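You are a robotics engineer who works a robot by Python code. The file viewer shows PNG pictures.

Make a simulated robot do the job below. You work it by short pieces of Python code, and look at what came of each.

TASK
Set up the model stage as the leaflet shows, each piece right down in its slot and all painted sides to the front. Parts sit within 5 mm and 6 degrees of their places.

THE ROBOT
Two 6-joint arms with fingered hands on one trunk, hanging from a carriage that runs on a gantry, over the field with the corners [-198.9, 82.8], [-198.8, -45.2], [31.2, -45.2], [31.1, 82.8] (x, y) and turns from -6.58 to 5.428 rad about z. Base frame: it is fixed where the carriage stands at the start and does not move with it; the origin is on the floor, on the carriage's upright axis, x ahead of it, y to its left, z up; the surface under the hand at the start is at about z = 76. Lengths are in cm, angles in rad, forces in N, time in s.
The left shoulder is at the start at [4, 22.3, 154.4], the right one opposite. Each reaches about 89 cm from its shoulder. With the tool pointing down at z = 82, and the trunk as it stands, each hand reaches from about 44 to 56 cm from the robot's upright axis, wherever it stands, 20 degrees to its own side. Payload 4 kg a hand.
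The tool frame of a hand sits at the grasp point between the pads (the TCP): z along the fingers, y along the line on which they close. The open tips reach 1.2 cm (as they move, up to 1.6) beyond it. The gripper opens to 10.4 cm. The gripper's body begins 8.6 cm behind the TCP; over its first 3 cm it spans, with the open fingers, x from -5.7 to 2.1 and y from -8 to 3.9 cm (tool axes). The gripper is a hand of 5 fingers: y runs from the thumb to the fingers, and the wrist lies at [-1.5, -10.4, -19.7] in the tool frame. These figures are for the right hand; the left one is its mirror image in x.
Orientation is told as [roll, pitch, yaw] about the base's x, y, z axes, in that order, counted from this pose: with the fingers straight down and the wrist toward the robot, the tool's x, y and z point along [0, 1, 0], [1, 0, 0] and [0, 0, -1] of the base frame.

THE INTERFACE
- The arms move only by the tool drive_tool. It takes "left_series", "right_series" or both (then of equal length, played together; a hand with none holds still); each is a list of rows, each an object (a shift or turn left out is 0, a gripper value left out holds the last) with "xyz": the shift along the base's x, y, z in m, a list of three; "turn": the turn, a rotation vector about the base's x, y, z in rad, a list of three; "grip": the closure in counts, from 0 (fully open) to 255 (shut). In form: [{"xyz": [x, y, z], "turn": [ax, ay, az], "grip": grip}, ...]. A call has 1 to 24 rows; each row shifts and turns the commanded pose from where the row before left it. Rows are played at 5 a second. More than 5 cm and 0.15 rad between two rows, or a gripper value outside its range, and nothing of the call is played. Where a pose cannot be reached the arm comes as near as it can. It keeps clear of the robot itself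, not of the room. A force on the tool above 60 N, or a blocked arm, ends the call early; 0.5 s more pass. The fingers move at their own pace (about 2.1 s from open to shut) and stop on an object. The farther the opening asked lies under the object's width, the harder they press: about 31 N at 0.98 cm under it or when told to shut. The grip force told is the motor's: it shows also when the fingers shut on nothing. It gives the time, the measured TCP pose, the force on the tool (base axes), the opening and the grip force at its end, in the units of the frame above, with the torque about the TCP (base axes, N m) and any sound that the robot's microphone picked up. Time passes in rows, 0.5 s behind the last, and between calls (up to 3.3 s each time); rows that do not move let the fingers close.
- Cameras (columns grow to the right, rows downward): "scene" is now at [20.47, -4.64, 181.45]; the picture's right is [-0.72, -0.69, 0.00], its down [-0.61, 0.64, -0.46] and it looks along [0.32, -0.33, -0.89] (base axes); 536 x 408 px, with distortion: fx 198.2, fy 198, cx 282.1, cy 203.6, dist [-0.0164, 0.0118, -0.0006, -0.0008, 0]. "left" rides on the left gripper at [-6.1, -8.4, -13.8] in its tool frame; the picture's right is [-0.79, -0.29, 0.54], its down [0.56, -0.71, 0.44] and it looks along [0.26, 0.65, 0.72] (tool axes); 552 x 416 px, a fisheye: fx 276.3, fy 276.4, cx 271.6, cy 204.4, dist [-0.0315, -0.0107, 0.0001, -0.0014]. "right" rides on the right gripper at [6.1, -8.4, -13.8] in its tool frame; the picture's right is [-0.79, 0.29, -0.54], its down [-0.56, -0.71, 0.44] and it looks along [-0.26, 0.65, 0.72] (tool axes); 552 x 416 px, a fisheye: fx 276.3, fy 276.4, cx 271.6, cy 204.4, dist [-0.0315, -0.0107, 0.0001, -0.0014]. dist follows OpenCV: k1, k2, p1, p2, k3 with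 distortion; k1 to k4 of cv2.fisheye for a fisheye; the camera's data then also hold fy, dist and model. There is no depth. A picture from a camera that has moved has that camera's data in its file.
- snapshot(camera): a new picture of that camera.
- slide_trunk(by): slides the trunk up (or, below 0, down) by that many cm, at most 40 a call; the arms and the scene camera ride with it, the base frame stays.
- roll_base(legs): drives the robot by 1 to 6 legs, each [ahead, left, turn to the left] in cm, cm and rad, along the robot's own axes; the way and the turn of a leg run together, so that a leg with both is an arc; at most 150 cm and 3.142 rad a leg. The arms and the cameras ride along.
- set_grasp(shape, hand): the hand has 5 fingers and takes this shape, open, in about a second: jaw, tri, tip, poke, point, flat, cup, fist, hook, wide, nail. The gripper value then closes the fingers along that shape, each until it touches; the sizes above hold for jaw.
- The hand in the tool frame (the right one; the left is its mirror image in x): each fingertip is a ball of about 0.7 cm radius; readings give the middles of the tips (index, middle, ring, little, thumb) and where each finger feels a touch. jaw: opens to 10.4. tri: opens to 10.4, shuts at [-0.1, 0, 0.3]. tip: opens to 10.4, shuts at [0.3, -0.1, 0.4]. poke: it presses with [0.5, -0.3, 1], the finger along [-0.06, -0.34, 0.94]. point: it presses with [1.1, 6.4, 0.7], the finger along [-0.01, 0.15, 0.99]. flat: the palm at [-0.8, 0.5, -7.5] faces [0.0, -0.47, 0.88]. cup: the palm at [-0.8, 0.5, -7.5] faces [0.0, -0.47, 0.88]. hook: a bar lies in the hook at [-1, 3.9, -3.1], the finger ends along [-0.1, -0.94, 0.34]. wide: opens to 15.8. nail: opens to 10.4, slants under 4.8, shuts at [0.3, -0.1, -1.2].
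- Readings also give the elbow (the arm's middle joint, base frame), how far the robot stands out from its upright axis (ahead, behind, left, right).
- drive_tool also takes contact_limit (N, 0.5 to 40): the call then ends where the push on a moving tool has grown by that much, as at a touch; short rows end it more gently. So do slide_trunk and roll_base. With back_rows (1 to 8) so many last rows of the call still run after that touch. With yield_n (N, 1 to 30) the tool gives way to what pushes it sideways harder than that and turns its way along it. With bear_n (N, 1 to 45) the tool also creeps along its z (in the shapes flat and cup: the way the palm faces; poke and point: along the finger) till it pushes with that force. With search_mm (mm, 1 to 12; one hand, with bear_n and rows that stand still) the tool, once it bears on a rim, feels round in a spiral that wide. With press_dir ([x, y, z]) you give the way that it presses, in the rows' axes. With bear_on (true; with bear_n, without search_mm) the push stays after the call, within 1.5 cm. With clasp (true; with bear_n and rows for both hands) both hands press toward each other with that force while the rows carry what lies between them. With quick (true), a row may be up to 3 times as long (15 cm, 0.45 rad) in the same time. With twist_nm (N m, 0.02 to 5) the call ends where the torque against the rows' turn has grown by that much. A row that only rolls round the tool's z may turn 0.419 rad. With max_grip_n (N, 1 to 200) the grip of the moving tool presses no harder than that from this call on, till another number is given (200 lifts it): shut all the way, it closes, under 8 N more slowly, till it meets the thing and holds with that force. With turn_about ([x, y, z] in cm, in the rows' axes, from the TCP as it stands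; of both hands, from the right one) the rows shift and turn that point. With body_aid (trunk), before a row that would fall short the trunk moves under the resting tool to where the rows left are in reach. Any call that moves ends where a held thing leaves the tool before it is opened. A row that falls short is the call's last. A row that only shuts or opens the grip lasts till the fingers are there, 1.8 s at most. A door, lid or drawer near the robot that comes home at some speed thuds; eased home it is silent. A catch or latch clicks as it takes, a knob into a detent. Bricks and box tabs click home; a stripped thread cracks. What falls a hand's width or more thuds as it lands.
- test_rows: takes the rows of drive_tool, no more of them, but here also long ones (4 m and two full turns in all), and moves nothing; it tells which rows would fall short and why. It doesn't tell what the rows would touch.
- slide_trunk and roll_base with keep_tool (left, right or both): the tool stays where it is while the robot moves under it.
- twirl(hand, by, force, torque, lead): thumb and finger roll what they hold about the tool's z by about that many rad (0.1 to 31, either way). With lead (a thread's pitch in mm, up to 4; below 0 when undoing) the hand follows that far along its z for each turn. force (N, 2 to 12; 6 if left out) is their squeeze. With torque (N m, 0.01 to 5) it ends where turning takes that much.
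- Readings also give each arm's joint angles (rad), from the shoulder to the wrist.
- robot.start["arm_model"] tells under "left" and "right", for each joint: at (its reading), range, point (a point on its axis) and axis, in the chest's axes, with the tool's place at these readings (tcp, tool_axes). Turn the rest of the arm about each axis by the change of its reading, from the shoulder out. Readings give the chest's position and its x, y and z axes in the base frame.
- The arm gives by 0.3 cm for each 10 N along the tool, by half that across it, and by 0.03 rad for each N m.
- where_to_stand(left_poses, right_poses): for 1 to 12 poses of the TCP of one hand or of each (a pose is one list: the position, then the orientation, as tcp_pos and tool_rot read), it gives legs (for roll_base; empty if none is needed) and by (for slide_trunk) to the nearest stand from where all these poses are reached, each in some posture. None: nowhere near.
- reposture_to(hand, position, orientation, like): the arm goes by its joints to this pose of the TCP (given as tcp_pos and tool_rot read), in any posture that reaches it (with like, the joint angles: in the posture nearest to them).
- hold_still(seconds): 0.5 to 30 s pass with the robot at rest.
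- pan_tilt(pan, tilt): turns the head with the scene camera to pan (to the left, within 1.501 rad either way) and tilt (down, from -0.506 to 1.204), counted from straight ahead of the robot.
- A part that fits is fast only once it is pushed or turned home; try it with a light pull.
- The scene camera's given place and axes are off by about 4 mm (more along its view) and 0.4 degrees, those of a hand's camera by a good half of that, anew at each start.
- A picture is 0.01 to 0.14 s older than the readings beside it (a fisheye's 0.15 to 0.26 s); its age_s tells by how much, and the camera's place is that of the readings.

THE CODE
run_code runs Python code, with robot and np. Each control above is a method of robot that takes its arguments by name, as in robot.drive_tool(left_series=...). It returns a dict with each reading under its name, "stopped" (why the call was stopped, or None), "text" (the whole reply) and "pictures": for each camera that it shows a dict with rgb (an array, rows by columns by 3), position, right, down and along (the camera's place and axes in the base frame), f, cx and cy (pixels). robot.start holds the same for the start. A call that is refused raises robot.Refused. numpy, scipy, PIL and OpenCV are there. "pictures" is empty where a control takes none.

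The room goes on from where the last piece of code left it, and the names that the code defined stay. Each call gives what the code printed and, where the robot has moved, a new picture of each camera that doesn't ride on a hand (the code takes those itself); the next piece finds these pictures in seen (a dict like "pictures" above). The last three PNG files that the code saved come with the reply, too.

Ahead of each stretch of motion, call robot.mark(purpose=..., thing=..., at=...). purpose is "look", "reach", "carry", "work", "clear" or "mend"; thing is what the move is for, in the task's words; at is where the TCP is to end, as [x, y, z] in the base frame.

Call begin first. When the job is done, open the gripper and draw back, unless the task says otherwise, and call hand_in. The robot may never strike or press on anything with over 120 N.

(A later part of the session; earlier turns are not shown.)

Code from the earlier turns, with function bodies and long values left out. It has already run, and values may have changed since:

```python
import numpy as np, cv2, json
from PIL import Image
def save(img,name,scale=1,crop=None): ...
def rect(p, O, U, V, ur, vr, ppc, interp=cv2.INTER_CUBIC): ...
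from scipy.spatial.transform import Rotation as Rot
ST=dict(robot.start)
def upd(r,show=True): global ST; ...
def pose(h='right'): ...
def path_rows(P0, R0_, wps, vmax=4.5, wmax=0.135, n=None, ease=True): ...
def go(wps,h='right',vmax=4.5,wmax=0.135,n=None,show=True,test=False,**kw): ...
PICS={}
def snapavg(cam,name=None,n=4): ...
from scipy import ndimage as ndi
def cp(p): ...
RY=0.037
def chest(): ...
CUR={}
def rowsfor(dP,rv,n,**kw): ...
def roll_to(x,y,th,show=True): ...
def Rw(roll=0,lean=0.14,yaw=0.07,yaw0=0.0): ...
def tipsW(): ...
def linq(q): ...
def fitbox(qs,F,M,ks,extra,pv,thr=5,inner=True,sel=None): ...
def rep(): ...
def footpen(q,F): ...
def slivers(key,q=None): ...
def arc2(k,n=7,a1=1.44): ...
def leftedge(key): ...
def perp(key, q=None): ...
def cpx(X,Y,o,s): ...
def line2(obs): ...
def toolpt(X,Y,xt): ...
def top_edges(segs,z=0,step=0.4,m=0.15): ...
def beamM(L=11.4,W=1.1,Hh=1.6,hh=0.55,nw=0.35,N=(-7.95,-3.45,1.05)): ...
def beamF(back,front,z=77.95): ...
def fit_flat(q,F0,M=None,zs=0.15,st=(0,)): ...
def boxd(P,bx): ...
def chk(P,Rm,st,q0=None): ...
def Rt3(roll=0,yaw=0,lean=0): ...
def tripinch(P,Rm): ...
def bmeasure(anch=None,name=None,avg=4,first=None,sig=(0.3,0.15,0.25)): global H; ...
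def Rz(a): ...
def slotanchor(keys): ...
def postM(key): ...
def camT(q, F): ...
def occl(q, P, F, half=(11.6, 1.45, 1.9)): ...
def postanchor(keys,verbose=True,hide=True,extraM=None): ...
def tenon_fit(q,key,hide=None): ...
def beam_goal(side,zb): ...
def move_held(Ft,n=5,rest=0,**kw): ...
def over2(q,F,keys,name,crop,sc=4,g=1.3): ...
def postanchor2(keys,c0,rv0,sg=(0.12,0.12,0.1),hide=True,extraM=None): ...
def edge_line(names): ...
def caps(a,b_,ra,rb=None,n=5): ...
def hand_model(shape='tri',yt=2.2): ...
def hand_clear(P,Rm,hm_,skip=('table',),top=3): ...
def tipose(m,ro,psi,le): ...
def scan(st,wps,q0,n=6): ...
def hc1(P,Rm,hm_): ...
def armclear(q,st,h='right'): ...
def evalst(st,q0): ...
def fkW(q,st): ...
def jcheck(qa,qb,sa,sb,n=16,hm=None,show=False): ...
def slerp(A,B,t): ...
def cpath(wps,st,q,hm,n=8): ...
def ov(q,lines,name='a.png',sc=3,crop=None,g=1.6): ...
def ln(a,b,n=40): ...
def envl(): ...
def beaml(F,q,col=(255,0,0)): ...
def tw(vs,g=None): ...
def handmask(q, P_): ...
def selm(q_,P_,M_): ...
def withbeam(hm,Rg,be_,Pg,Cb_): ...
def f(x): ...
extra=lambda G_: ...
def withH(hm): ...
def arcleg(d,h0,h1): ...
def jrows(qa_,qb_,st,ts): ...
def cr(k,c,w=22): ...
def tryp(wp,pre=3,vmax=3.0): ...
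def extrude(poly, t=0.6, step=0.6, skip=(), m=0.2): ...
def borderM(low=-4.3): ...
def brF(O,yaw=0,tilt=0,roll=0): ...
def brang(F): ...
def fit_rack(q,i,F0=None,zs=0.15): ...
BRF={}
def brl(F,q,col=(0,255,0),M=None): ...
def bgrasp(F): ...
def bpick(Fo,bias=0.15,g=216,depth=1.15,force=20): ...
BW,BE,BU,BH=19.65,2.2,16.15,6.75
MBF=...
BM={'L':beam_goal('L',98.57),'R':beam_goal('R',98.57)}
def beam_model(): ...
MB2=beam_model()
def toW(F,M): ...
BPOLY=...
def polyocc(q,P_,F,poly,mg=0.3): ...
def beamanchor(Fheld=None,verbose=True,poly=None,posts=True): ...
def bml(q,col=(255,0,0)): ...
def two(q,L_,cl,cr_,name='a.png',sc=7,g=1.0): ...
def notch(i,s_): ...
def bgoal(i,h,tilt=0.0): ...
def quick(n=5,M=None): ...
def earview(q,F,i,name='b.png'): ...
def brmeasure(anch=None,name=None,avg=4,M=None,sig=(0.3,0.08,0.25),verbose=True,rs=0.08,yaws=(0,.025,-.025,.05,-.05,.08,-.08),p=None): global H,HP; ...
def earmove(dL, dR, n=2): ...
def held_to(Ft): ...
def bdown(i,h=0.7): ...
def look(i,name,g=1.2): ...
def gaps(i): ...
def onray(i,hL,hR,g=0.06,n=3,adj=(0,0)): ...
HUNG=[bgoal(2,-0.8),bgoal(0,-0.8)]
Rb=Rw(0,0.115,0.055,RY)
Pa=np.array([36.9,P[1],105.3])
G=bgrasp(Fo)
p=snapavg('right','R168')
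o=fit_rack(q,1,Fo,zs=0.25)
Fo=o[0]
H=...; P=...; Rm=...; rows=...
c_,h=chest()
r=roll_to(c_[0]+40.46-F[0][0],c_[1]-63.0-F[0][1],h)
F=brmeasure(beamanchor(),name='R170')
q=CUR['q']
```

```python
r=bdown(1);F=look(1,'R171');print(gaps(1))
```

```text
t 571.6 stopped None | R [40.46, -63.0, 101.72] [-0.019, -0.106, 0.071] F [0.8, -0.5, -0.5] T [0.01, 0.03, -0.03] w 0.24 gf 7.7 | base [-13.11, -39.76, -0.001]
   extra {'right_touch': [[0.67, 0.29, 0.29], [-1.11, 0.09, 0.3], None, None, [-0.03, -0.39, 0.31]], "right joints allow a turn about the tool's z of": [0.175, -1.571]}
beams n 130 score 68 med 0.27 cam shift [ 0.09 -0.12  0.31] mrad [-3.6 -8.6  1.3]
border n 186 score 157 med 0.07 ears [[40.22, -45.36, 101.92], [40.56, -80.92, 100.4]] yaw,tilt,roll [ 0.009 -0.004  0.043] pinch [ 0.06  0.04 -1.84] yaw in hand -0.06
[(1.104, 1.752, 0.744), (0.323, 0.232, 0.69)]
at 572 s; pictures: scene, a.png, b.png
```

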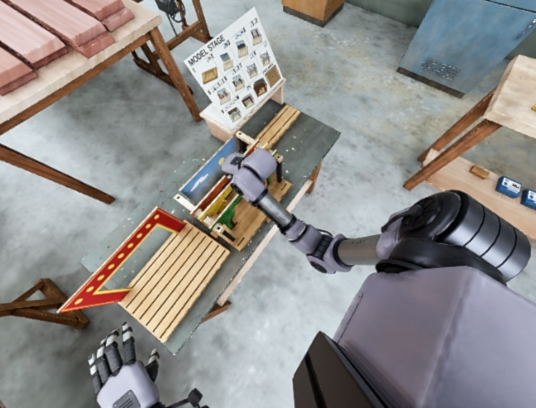

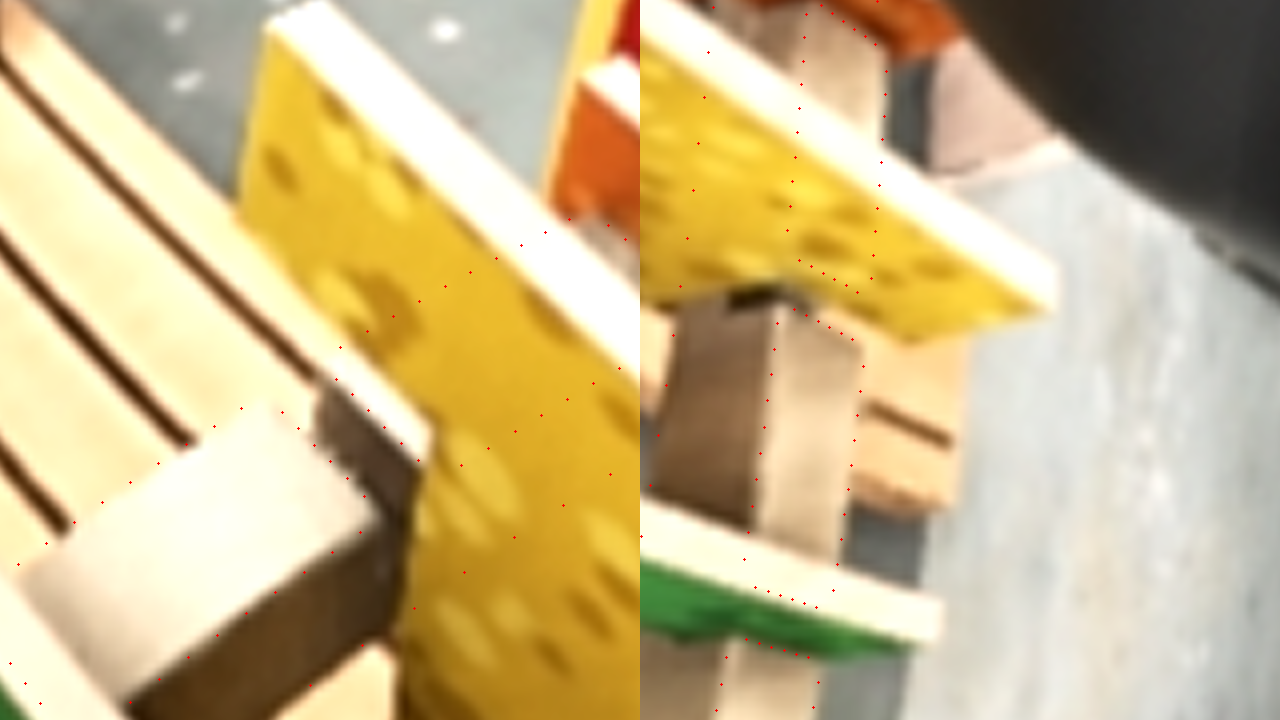

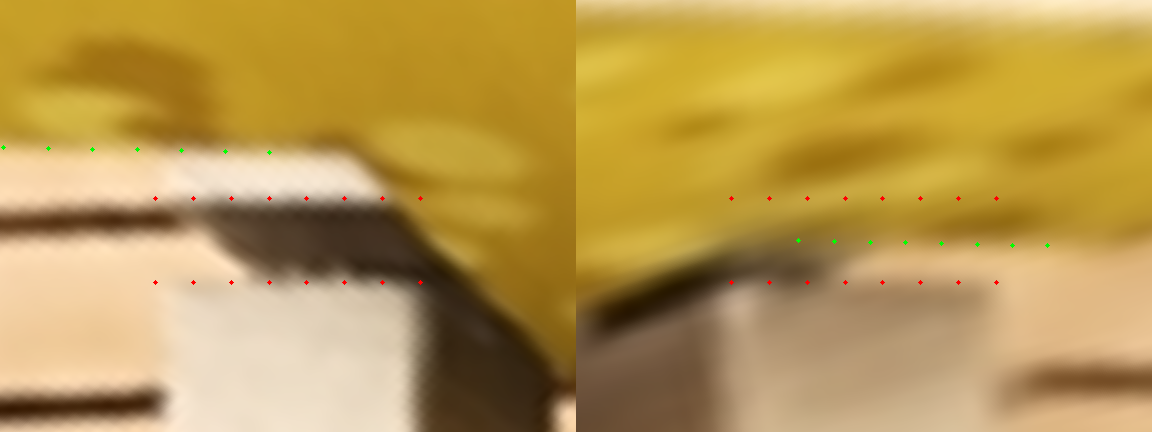

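```python
rows=earmove((0,-0.75),(0.0,-0.6),4);rows[0]['xyz'][1]+=0.0006
r=upd(robot.drive_tool(right_series=rows,contact_limit=3));F=look(1,'R172');print(gaps(1))
```

```text
t 572.9 stopped None | R [40.44, -62.91, 101.17] [-0.026, -0.111, 0.081] F [0.3, 0.5, 0.2] T [-0.01, 0.0, 0.02] w 0.22 gf 8.2 | base [-13.11, -39.76, -0.001]
   extra {'right_touch': [[0.71, 0.35, 0.47], [-1.08, 0.2, 0.23], None, None, [-0.03, -0.32, 0.29]], "right joints allow a turn about the tool's z of": [0.175, -1.745]}
beams n 130 score 72 med 0.27 cam shift [0.21 0.04 0.1 ] mrad [ -5.8 -11.2  12.7]
border n 185 score 156 med 0.08 ears [[40.83, -45.16, 100.11], [40.18, -80.76, 100.19]] yaw,tilt,roll [-0.019  0.033 -0.003] pinch [ 0.09 -0.06 -1.59] yaw in hand -0.086
[(0.355, -0.073, 0.739), (-0.206, 0.015, 0.697)]
at 573 s; pictures: scene, a.png, b.png
```

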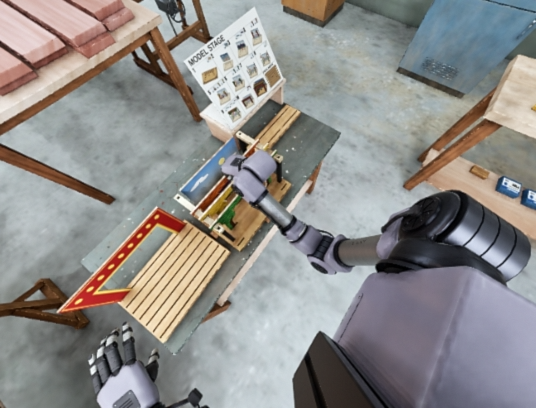

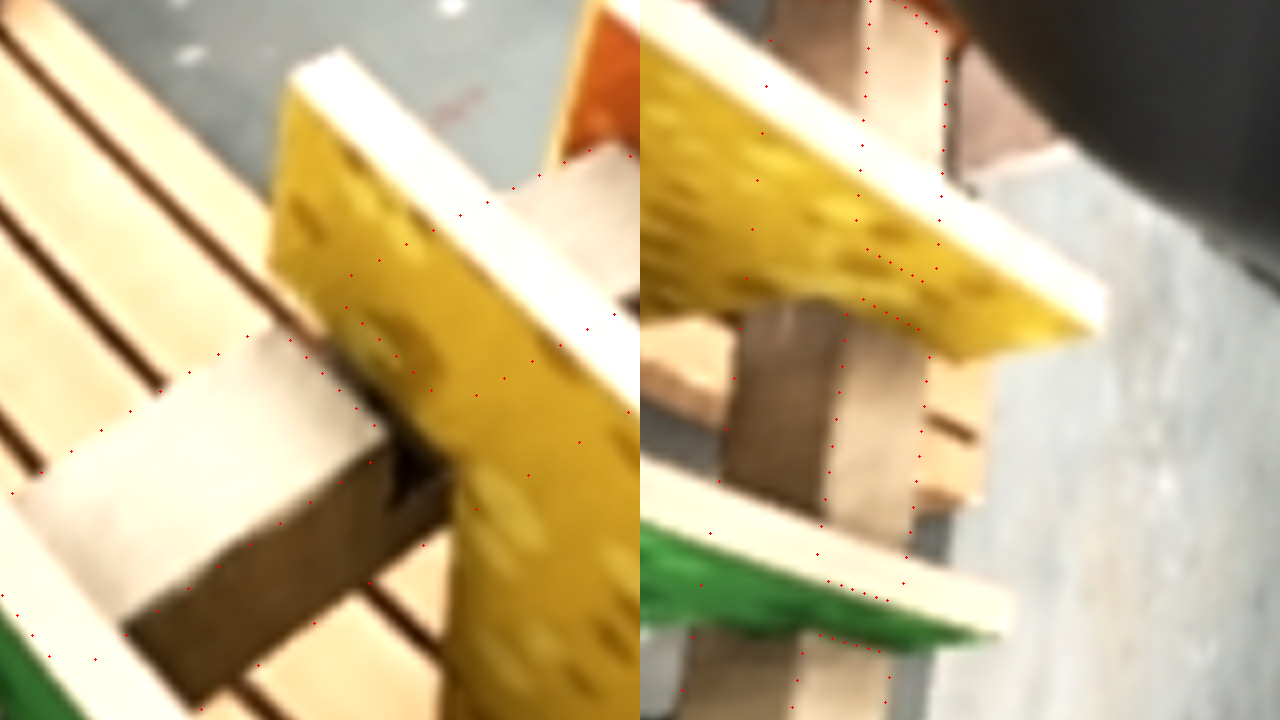

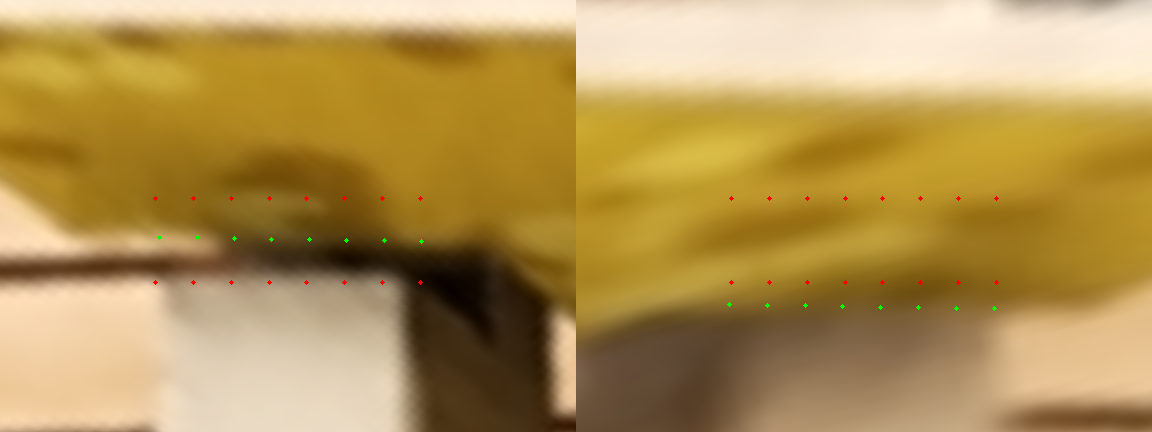

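```python
robot.mark(purpose='mend',thing='yellow border',at=[40.5,-63.0,100.2])
rows=earmove((0,0.32),(0.0,0.32),2)+earmove((-0.49,0),(0.09,0),3)+[{}]
r=upd(robot.drive_tool(right_series=rows));F=look(1,'R173');print(gaps(1),ST['right_fingertips'])
```

```text
t 574.3 stopped None | R [40.28, -62.82, 101.42] [-0.026, -0.109, 0.094] F [-0.1, -0.1, -1.2] T [-0.01, 0.0, -0.03] w 0.22 gf 7.8 | base [-13.11, -39.76, -0.001]
   extra {'right_touch': [[0.65, 0.33, 0.39], [-0.95, 0.22, 0.33], None, None, [-0.03, -0.23, 0.33]], "right joints allow a turn about the tool's z of": [0.175, -1.571]}
beams n 133 score 67 med 0.28 cam shift [0.18 0.09 0.15] mrad [ -2.9 -10.8  11.2]
border n 186 score 155 med 0.08 ears [[40.31, -45.17, 100.45], [40.26, -80.78, 100.46]] yaw,tilt,roll [-0.002  0.035 -0.001] pinch [-0.04 -0.02 -1.6 ] yaw in hand -0.084
[(0.085, 0.273, 0.725), (0.064, 0.278, 0.722)] [[0.57, 0.8, 0.44], [-1.02, 0.64, 0.38], [-2.66, -0.33, -6.57], [-4.3, -0.67, -6.99], [-0.01, -0.87, 0.35]]
at 574 s; pictures: scene, a.png, b.png
```

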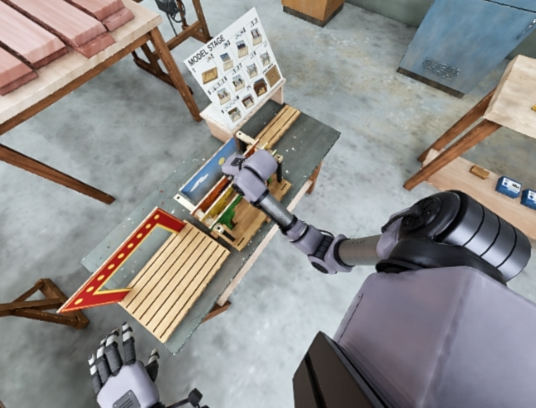

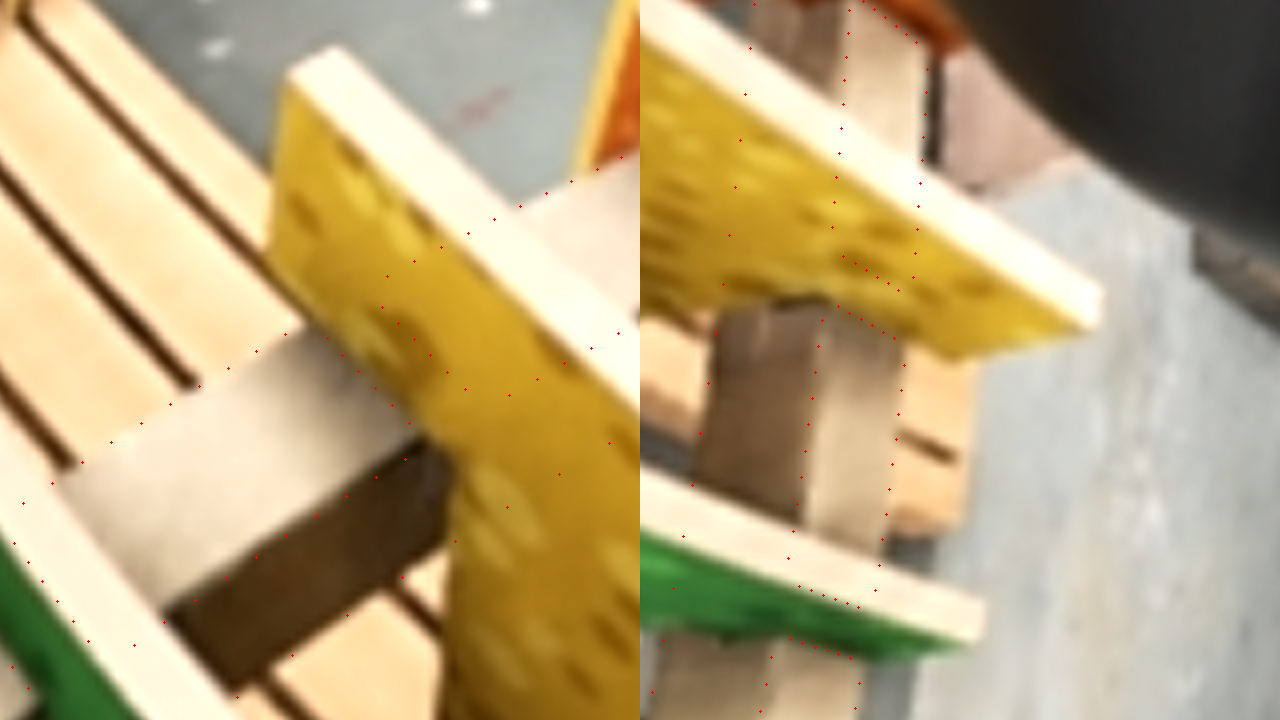

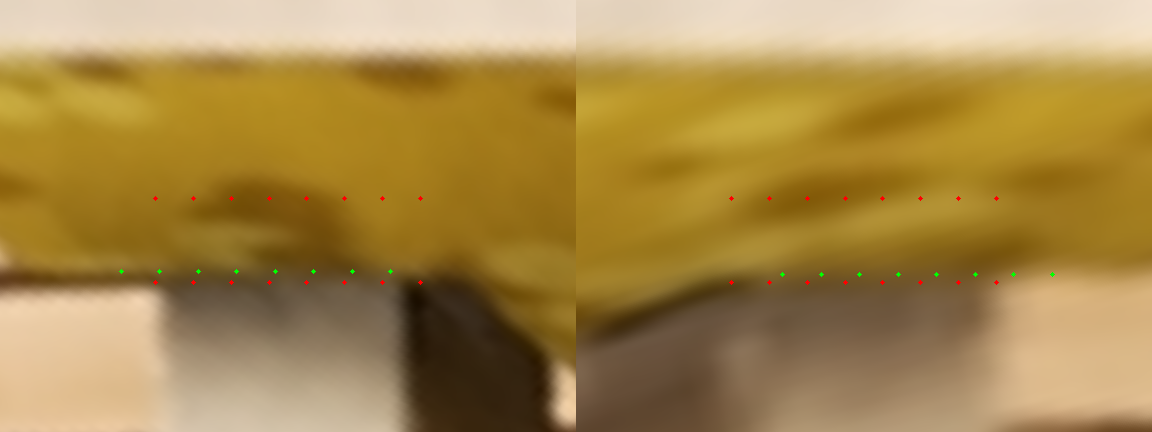

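```python
robot.mark(purpose='carry',thing='yellow border',at=[40.5,-63.0,100.2])
rows=rowsfor([0.25,-0.02,-0.33],[0,0,0],3)+rowsfor([0.04,0,-0.25],[0,0,0],2)
r=upd(robot.drive_tool(right_series=rows,contact_limit=3));F=look(1,'R174');print(gaps(1))
```

```text
t 576.1 stopped stopped in row 5 (right hand): the force on the tool changed by as much as was asked; the commanded pose now lies on the row's line, as far along as the tool got | R [40.52, -62.92, 101.15] [-0.026, -0.109, 0.094] F [-1.0, -0.1, 1.1] T [0.0, 0.02, -0.01] w 0.15 gf 8.2 | base [-13.11, -39.76, -0.001]
   extra {'right_touch': [[0.7, 0.32, 0.4], [-1.04, 0.18, 0.3], None, None, [-0.05, -0.31, 0.27]], "right joints allow a turn about the tool's z of": [0.175, -1.571], 'stopped in row 5 (right hand)': "the force on the tool changed by as much as was asked; the commanded pose now lies on the row's line, as far along as the tool got"}
beams n 121 score 69 med 0.24 cam shift [-0.49 -0.08  0.07] mrad [-6.1 -4.3  5.5]
border n 188 score 156 med 0.07 ears [[39.91, -45.37, 100.33], [40.1, -80.98, 100.07]] yaw,tilt,roll [0.005 0.033 0.007] pinch [-0.08 -0.04 -1.6 ] yaw in hand -0.083
[(-0.41, 0.146, 0.734), (-0.374, -0.11, 0.735)]
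at 576 s; pictures: scene, a.png, b.png
```

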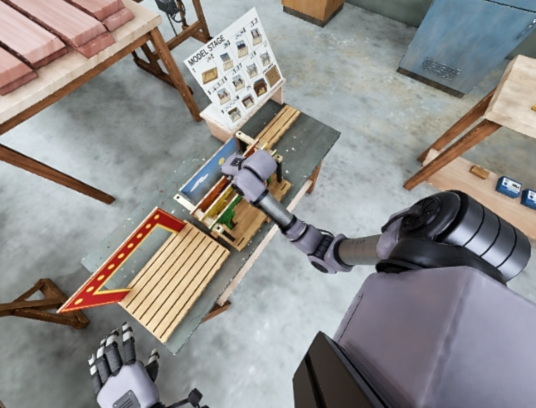

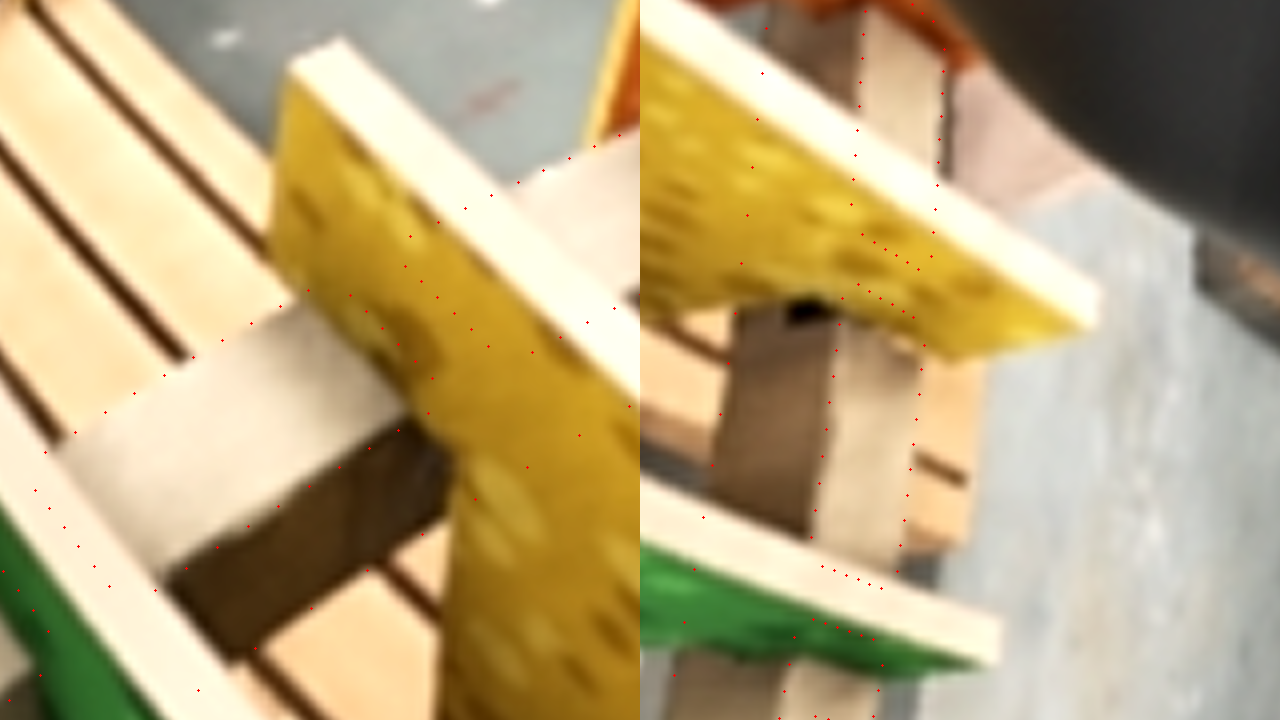

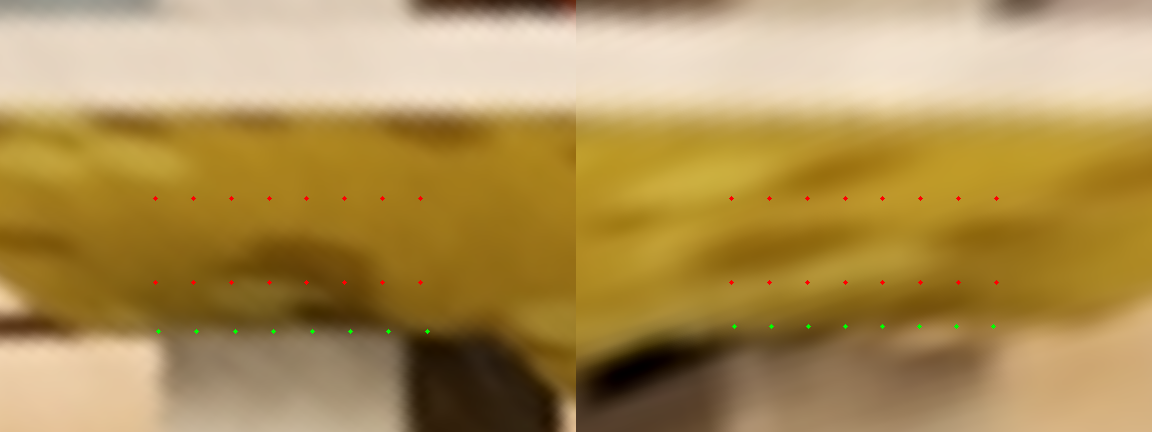

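```python
def sideview(qs,i,name='a.png',g=520):
    ims=[]
    for qq in qs:
        col=[]
        for s_,sy in(('L',-1.1),('R',1.1)):
            c=notch(i,s_);a=rect(qq,c+[0,sy,0],[1,0,0],[0,0,1],(-1.2,1.2),(-1.5,0.9),120).astype(float)
            a=np.clip((a/255)**0.7*g,0,255).astype(np.uint8).copy()
            for x_,z_ in[(-.35,0),(-.35,-.4),(-.35,-.8),(0,-.8),(.35,-.8),(.35,-.4),(.35,0),(-.7,0),(-1.05,0)]: cv2.circle(a,(int((x_+1.2)*120),int((0.9-z_)*120)),2,(255,0,0),-1)
            col.append(a)
        ims.append(np.vstack(col))
    Image.fromarray(np.hstack(ims)).save(name)
def beamanchor(Fheld=None,verbose=True,poly=None,x0=0.12,sx=0.1):
    M=np.vstack([toW(BM[s_],MB2) for s_ in 'LR'])
    def f(p):
        q=cp(p);q['raw']=p;C=q['position'];P,Rm=p['tcp'];Fb=(P+Rm@H[0],Rm@H[1])
        extra=lambda G_:np.r_[(G_[0]+G_[1]@C-C+[x0,0,0.1])/np.array([sx,.3,.15]),(Rot.from_matrix(G_[1]).as_rotvec()-[-.003,-.009,.004])/0.004]
        def sel(q_,P_,M_):
            ok=~polyocc(q_,P_,Fb,BPOLY if poly is None else poly)&~handmask(q_,P_)
            for Fh in HUNG: ok&=~polyocc(q_,P_,Fh,BPOLY)
            return ok
        A0=Rot.from_rotvec([-.003,-.009,.004]).as_matrix()
        o=max((fitbox([q],(C-A0@C+np.array(d)-[x0,0,0.1],A0),M,(3,2,2),extra,C,thr=5,sel=sel) for d in[(0,0,0),(.12,0,0),(-.12,0,0),(0,.2,0),(0,-.2,0)]),key=lambda o:o[1])
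        G_=o[0];q2=camT(q,G_)
        if verbose: print('beams n',o[3],'score',round(o[1]),'med',round(float(o[2]),2),'cam shift',(q2['position']-C).round(2),'mrad',(Rot.from_matrix(G_[1]).as_rotvec()*1000).round(1))
        return q2
    return f
qs=[beamanchor()(PICS[k]) for k in('R171','R172','R173','R174')];sideview(qs,1)
F=brmeasure(beamanchor(),p=PICS['R174']);print(gaps(1));earview(CUR['q'],F,1);ov(CUR['q'],bml(CUR['q']),name='c.png',sc=2,g=1.2)
```

```text
beams n 133 score 74 med 0.27 cam shift [ 0.11 -0.06  0.34] mrad [ -3.2 -10.4   2.5]
beams n 129 score 71 med 0.28 cam shift [0.22 0.03 0.1 ] mrad [ -6.  -11.3  12.5]
beams n 131 score 67 med 0.28 cam shift [0.19 0.07 0.16] mrad [ -3.5 -11.3  10.8]
beams n 122 score 65 med 0.29 cam shift [-0.03  0.04  0.07] mrad [-1.4 -9.5  1.3]
beams n 121 score 65 med 0.27 cam shift [-0.03  0.05  0.07] mrad [-1.4 -9.4  1.4]
border n 187 score 156 med 0.08 ears [[40.24, -45.27, 100.22], [40.59, -80.89, 100.12]] yaw,tilt,roll [0.009 0.028 0.003] pinch [-0.09 -0.04 -1.6 ] yaw in hand -0.084
[(-0.153, 0.037, 0.719), (0.151, -0.059, 0.74)]
at 576 s; pictures: a.png, b.png, c.png
```

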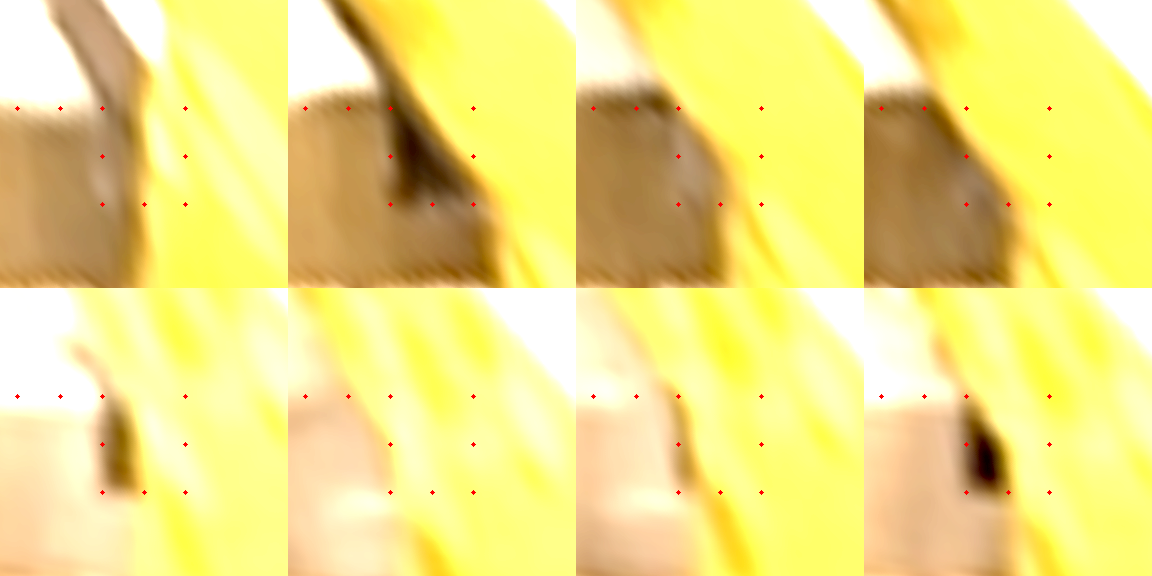

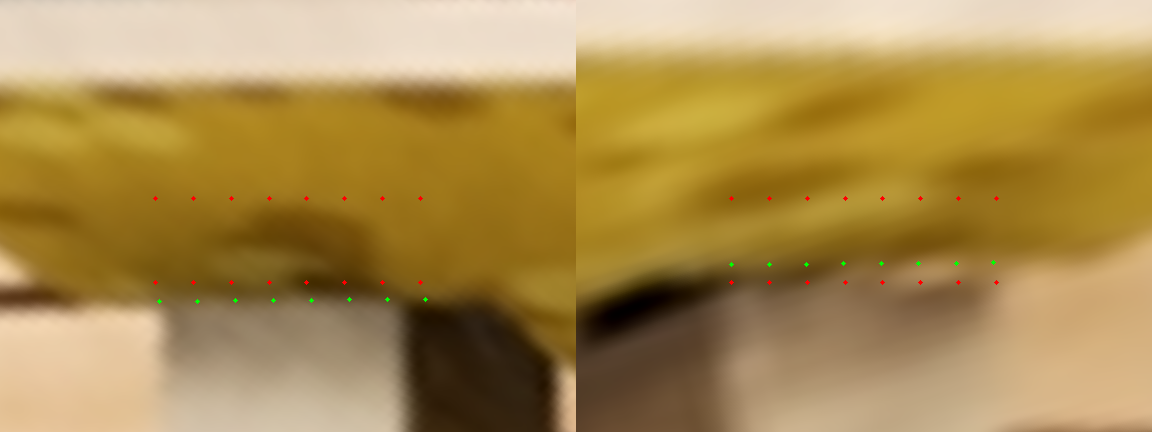

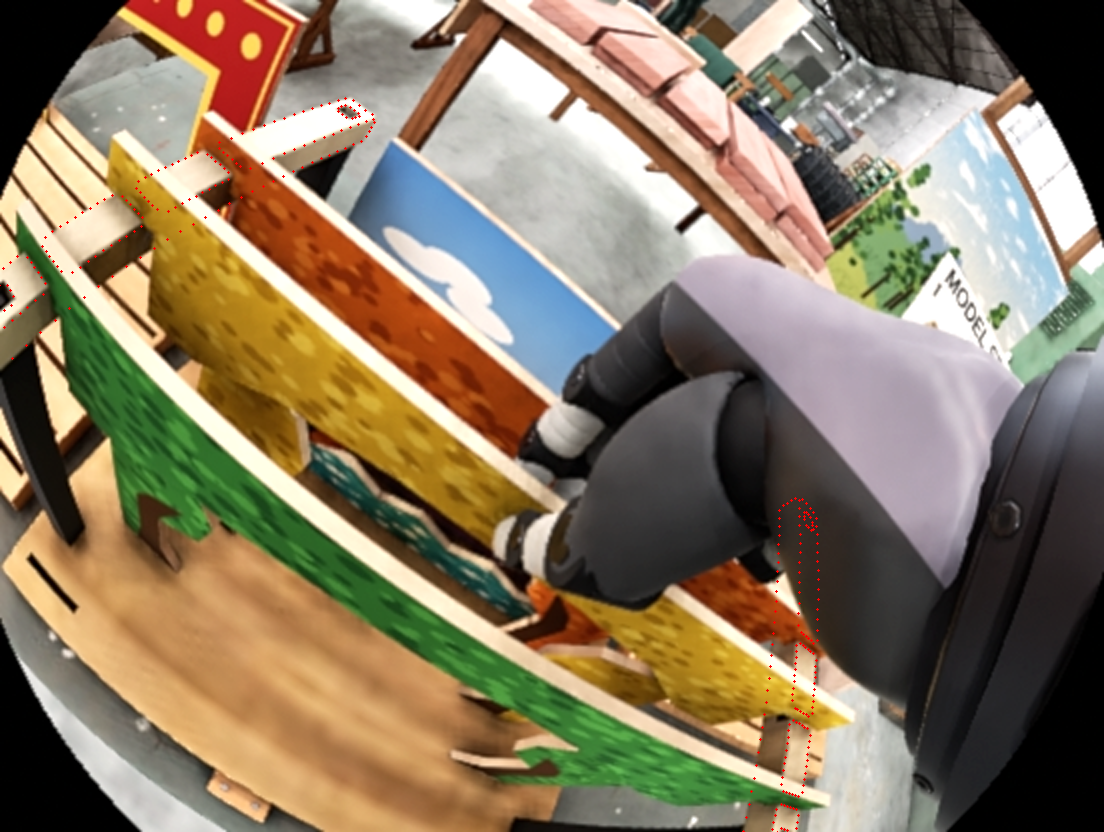

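```python
def prof(qq,c,L=0.8,half=0.6,ppc=100):
    q1=dict(qq);q1['rgb']=linq(qq);im=rect(q1,c,[0,1,0],[1,0,0],(-L,L),(-half,half),ppc).astype(float);return (np.arange(im.shape[0])+0.5)/ppc-half,im[::-1].mean(1)
def edgex(qq,c,ch,sign,L=0.8,half=0.35):
    s_,pr=prof(qq,c,L,half+0.25);g=ndi.gaussian_filter1d(pr[:,ch],4,order=1)*sign;ok=abs(s_)<=half;j=np.argmax(np.where(ok,g,-9));w=np.where(abs(s_-s_[j])<0.18,np.clip(g-0.5*g[j],0,None),0)+1e-12
    return round(float((w*s_).sum()/w.sum()),3)
def refs(qq):
    out=[]
    for s_ in 'LR':
        g_,o_=notch(0,s_),notch(2,s_);zt=1.4
        sh=np.array([0,-1.0 if s_=='L' else 0.5,0])
        out.append([edgex(qq,g_+sh+[-0.3,0,zt],2,1),edgex(qq,o_+sh+[-0.3,0,zt],2,1)])
    return out
for k,qq in zip(('R171','R172','R173','R174'),qs):
    print(k,refs(qq),'notch L',edgex(qq,notch(1,'L')+[-.35,-0.4,0],2,-1,L=0.4,half=0.25),'R',edgex(qq,notch(1,'R')+[-.35,-0.6,0],0,1,L=0.3,half=0.2))
ims=[]
for qq in qs:
    ims.append(np.vstack([np.clip((rect(qq,notch(1,s_),[0,-1,0],[1,0,0],(-1.6,1.6),(-5.2,1.0),80)/255.)**0.8*300,0,255).astype(np.uint8) for s_ in 'LR']))
    for o_ in(0,496):
        for v in(-.35,-4.15): cv2.line(ims[-1],(0,o_+int((1.0-v)*80)),(25,o_+int((1.0-v)*80)),(255,0,0),1)
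Image.fromarray(np.hstack(ims)).save('a.png')
```

```text
R171 [[-0.062, -0.066], [-0.008, -0.091]] notch L -0.007 R -0.001
R172 [[-0.02, -0.068], [0.026, -0.109]] notch L 0.017 R 0.165
R173 [[-0.02, -0.025], [0.023, 0.22]] notch L -0.029 R 0.283
R174 [[-0.028, -0.042], [0.019, -0.092]] notch L -0.191 R -0.018
at 576 s; pictures: a.png
```

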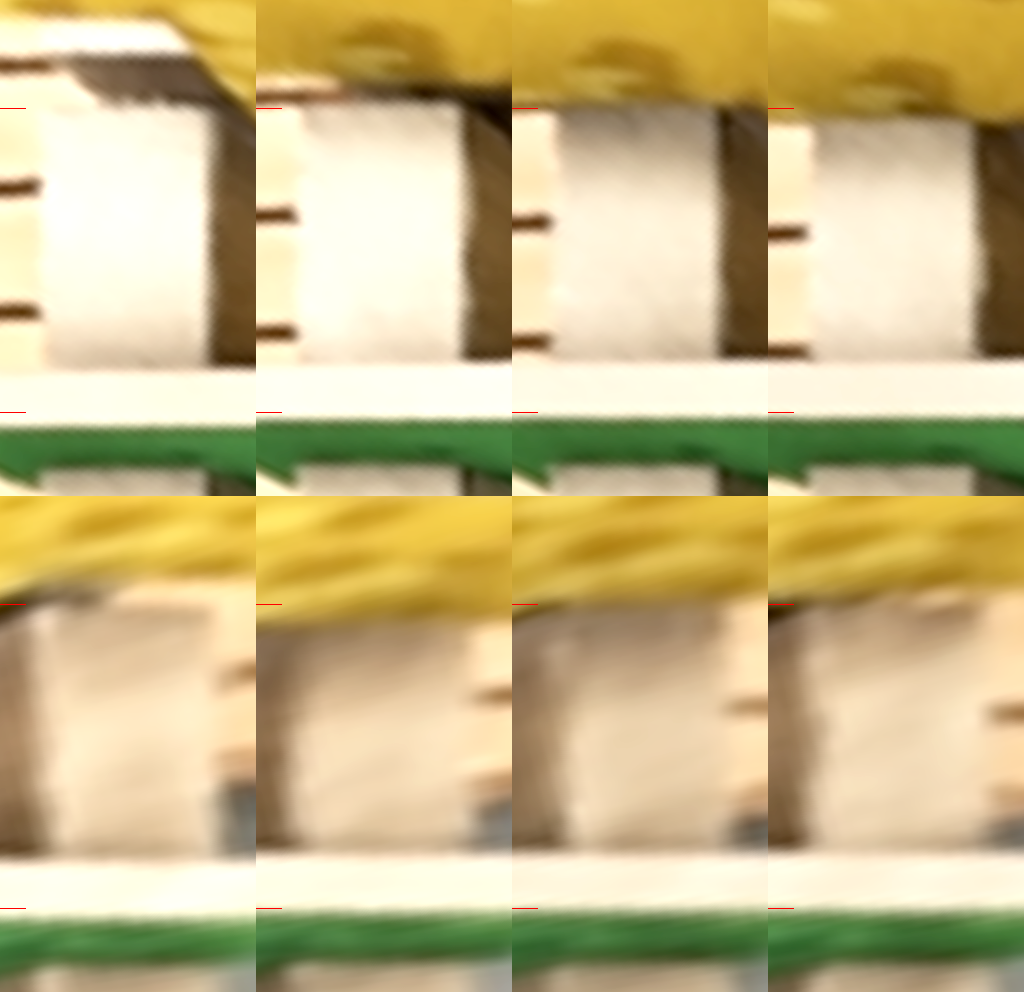

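```python
robot.mark(purpose='mend',thing='yellow border',at=[40.5,-63.0,100.2])
rows=earmove((0,0.55),(0.0,0.25),2)+earmove((0.1,0.05),(-0.17,0),2)+[{}]
r=upd(robot.drive_tool(right_series=rows));F=look(1,'R175');print(gaps(1),refs(CUR['q']))
```

```text
t 577.1 stopped None | R [40.45, -62.84, 101.45] [-0.019, -0.107, 0.085] F [0.4, 0.5, -0.4] T [-0.01, 0.0, -0.04] w 0.16 gf 8.6 | base [-13.11, -39.76, -0.001]
   extra {'right_touch': [[0.61, 0.28, 0.48], [-0.94, 0.17, 0.37], None, None, [-0.02, -0.31, 0.25]], "right joints allow a turn about the tool's z of": [0.175, -1.571]}
beams n 128 score 65 med 0.3 cam shift [-0.02 -0.01  0.1 ] mrad [-5.3 -9.4 -2.5]
border n 185 score 146 med 0.09 ears [[40.23, -45.28, 100.76], [40.72, -80.9, 100.47]] yaw,tilt,roll [0.013 0.037 0.008] pinch [-0.21 -0.14 -1.78] yaw in hand -0.074
[(0.222, 0.577, 0.711), (0.538, 0.287, 0.731)] [[-0.045, -0.052], [-0.011, -0.313]]
at 577 s; pictures: scene, a.png, b.png
```

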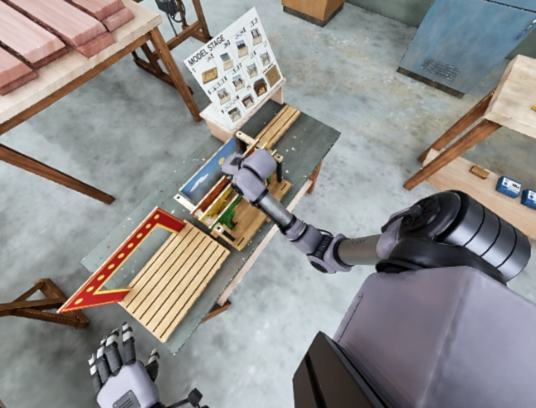

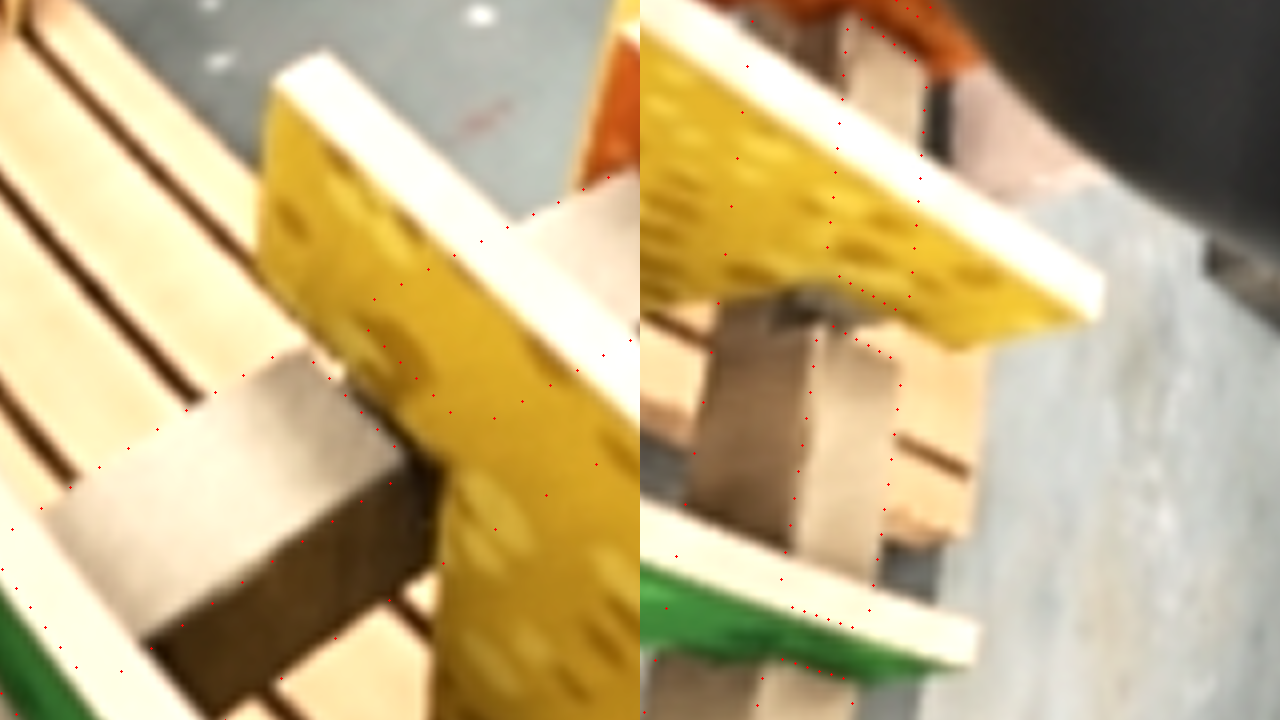

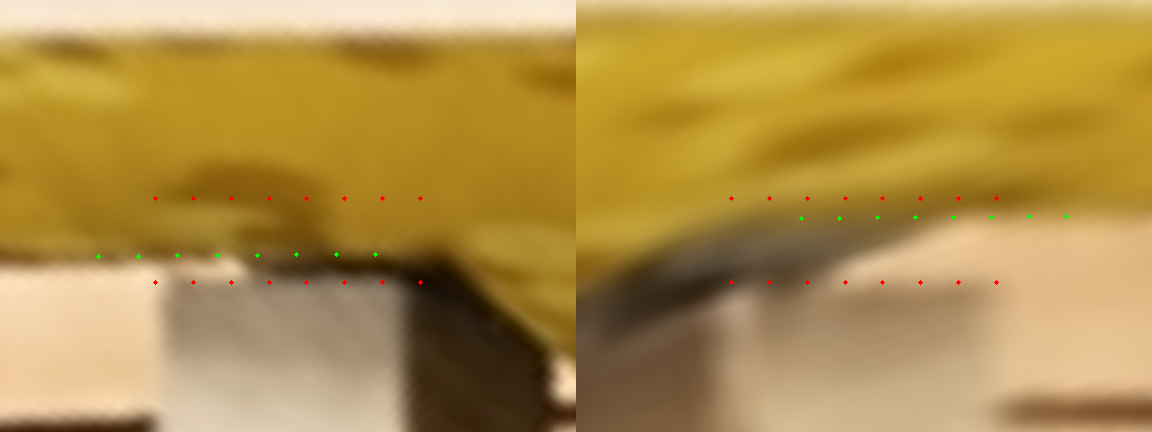

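```python
rows=earmove((0.25,-0.2),(-0.21,-0.22),3)+[{}]
r=upd(robot.drive_tool(right_series=rows));F=look(1,'R176');print(gaps(1),refs(CUR['q']))
```

```text
t 578.2 stopped None | R [40.44, -62.74, 101.4] [-0.02, -0.104, 0.077] F [0.3, -0.2, -0.6] T [-0.01, -0.02, 0.02] w 0.15 gf 7.9 | base [-13.11, -39.76, -0.001]
   extra {'right_touch': [[0.59, 0.35, 0.36], [-0.92, 0.23, 0.26], None, None, [-0.07, -0.3, 0.31]], "right joints allow a turn about the tool's z of": [0.175, -1.745]}
beams n 125 score 69 med 0.26 cam shift [0.02 0.05 0.13] mrad [-1.6 -9.6  3.2]
border n 189 score 163 med 0.07 ears [[40.48, -45.19, 100.47], [40.44, -80.81, 100.3]] yaw,tilt,roll [-0.002  0.034  0.005] pinch [-0.16 -0.13 -1.56] yaw in hand -0.076
[(0.266, 0.287, 0.72), (0.13, 0.119, 0.708)] [[-0.031, -0.038], [0.035, 0.262]]
at 578 s; pictures: scene, a.png, b.png
```

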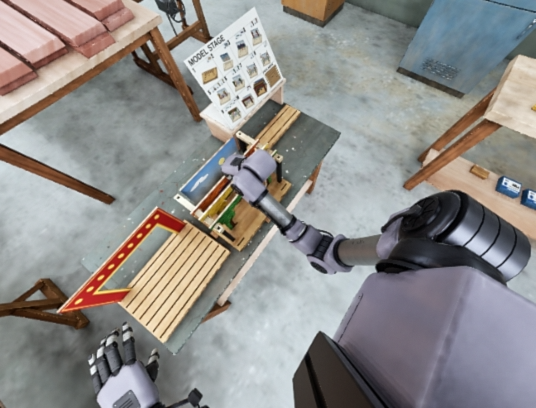

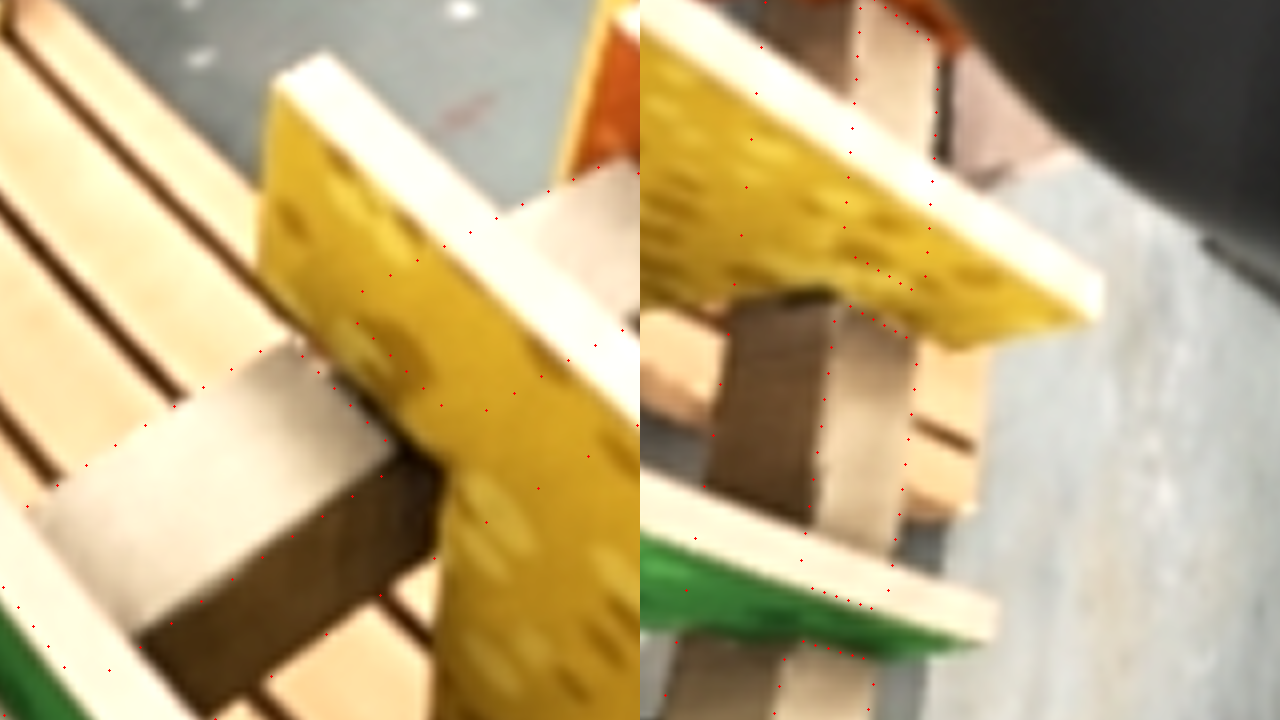

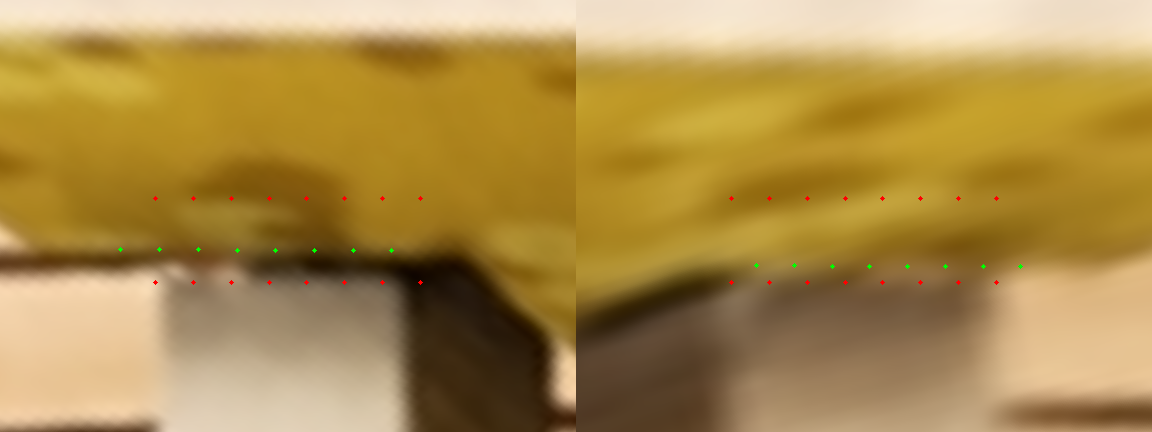

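```python
robot.mark(purpose='carry',thing='yellow border',at=[40.5,-63.0,100.2])
rows=rowsfor([0.05,0,-0.12],[0,0,0],1)+rowsfor([0.0,0,-0.55],[0,0,0],4)
r=upd(robot.drive_tool(right_series=rows,contact_limit=3));F=look(1,'R177');print(gaps(1),refs(CUR['q']))
```

```text
t 579.6 stopped stopped in row 4 (right hand): the force on the tool changed by as much as was asked; the commanded pose now lies on the row's line, as far along as the tool got | R [40.61, -62.88, 101.18] [-0.022, -0.104, 0.077] F [-0.4, 0.2, 0.3] T [-0.02, 0.04, 0.01] w 0.16 gf 7.9 | base [-13.11, -39.76, -0.001]
   extra {'right_touch': [[0.59, 0.28, 0.28], [-0.99, 0.31, 0.45], None, None, [-0.02, -0.32, 0.29]], "right joints allow a turn about the tool's z of": [0.175, -1.745], 'stopped in row 4 (right hand)': "the force on the tool changed by as much as was asked; the commanded pose now lies on the row's line, as far along as the tool got"}
beams n 139 score 79 med 0.24 cam shift [0.31 0.06 0.17] mrad [ -4.7 -11.8   2.4]
border n 183 score 146 med 0.08 ears [[39.8, -45.32, 100.21], [41.39, -80.9, 100.09]] yaw,tilt,roll [ 0.044 -0.006  0.003] pinch [-0.17  0.23 -1.5 ] yaw in hand -0.03
[(-0.595, 0.046, 0.663), (0.93, -0.077, 0.771)] [[-0.006, -0.016], [0.058, -0.297]]
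at 580 s; pictures: scene, a.png, b.png
```

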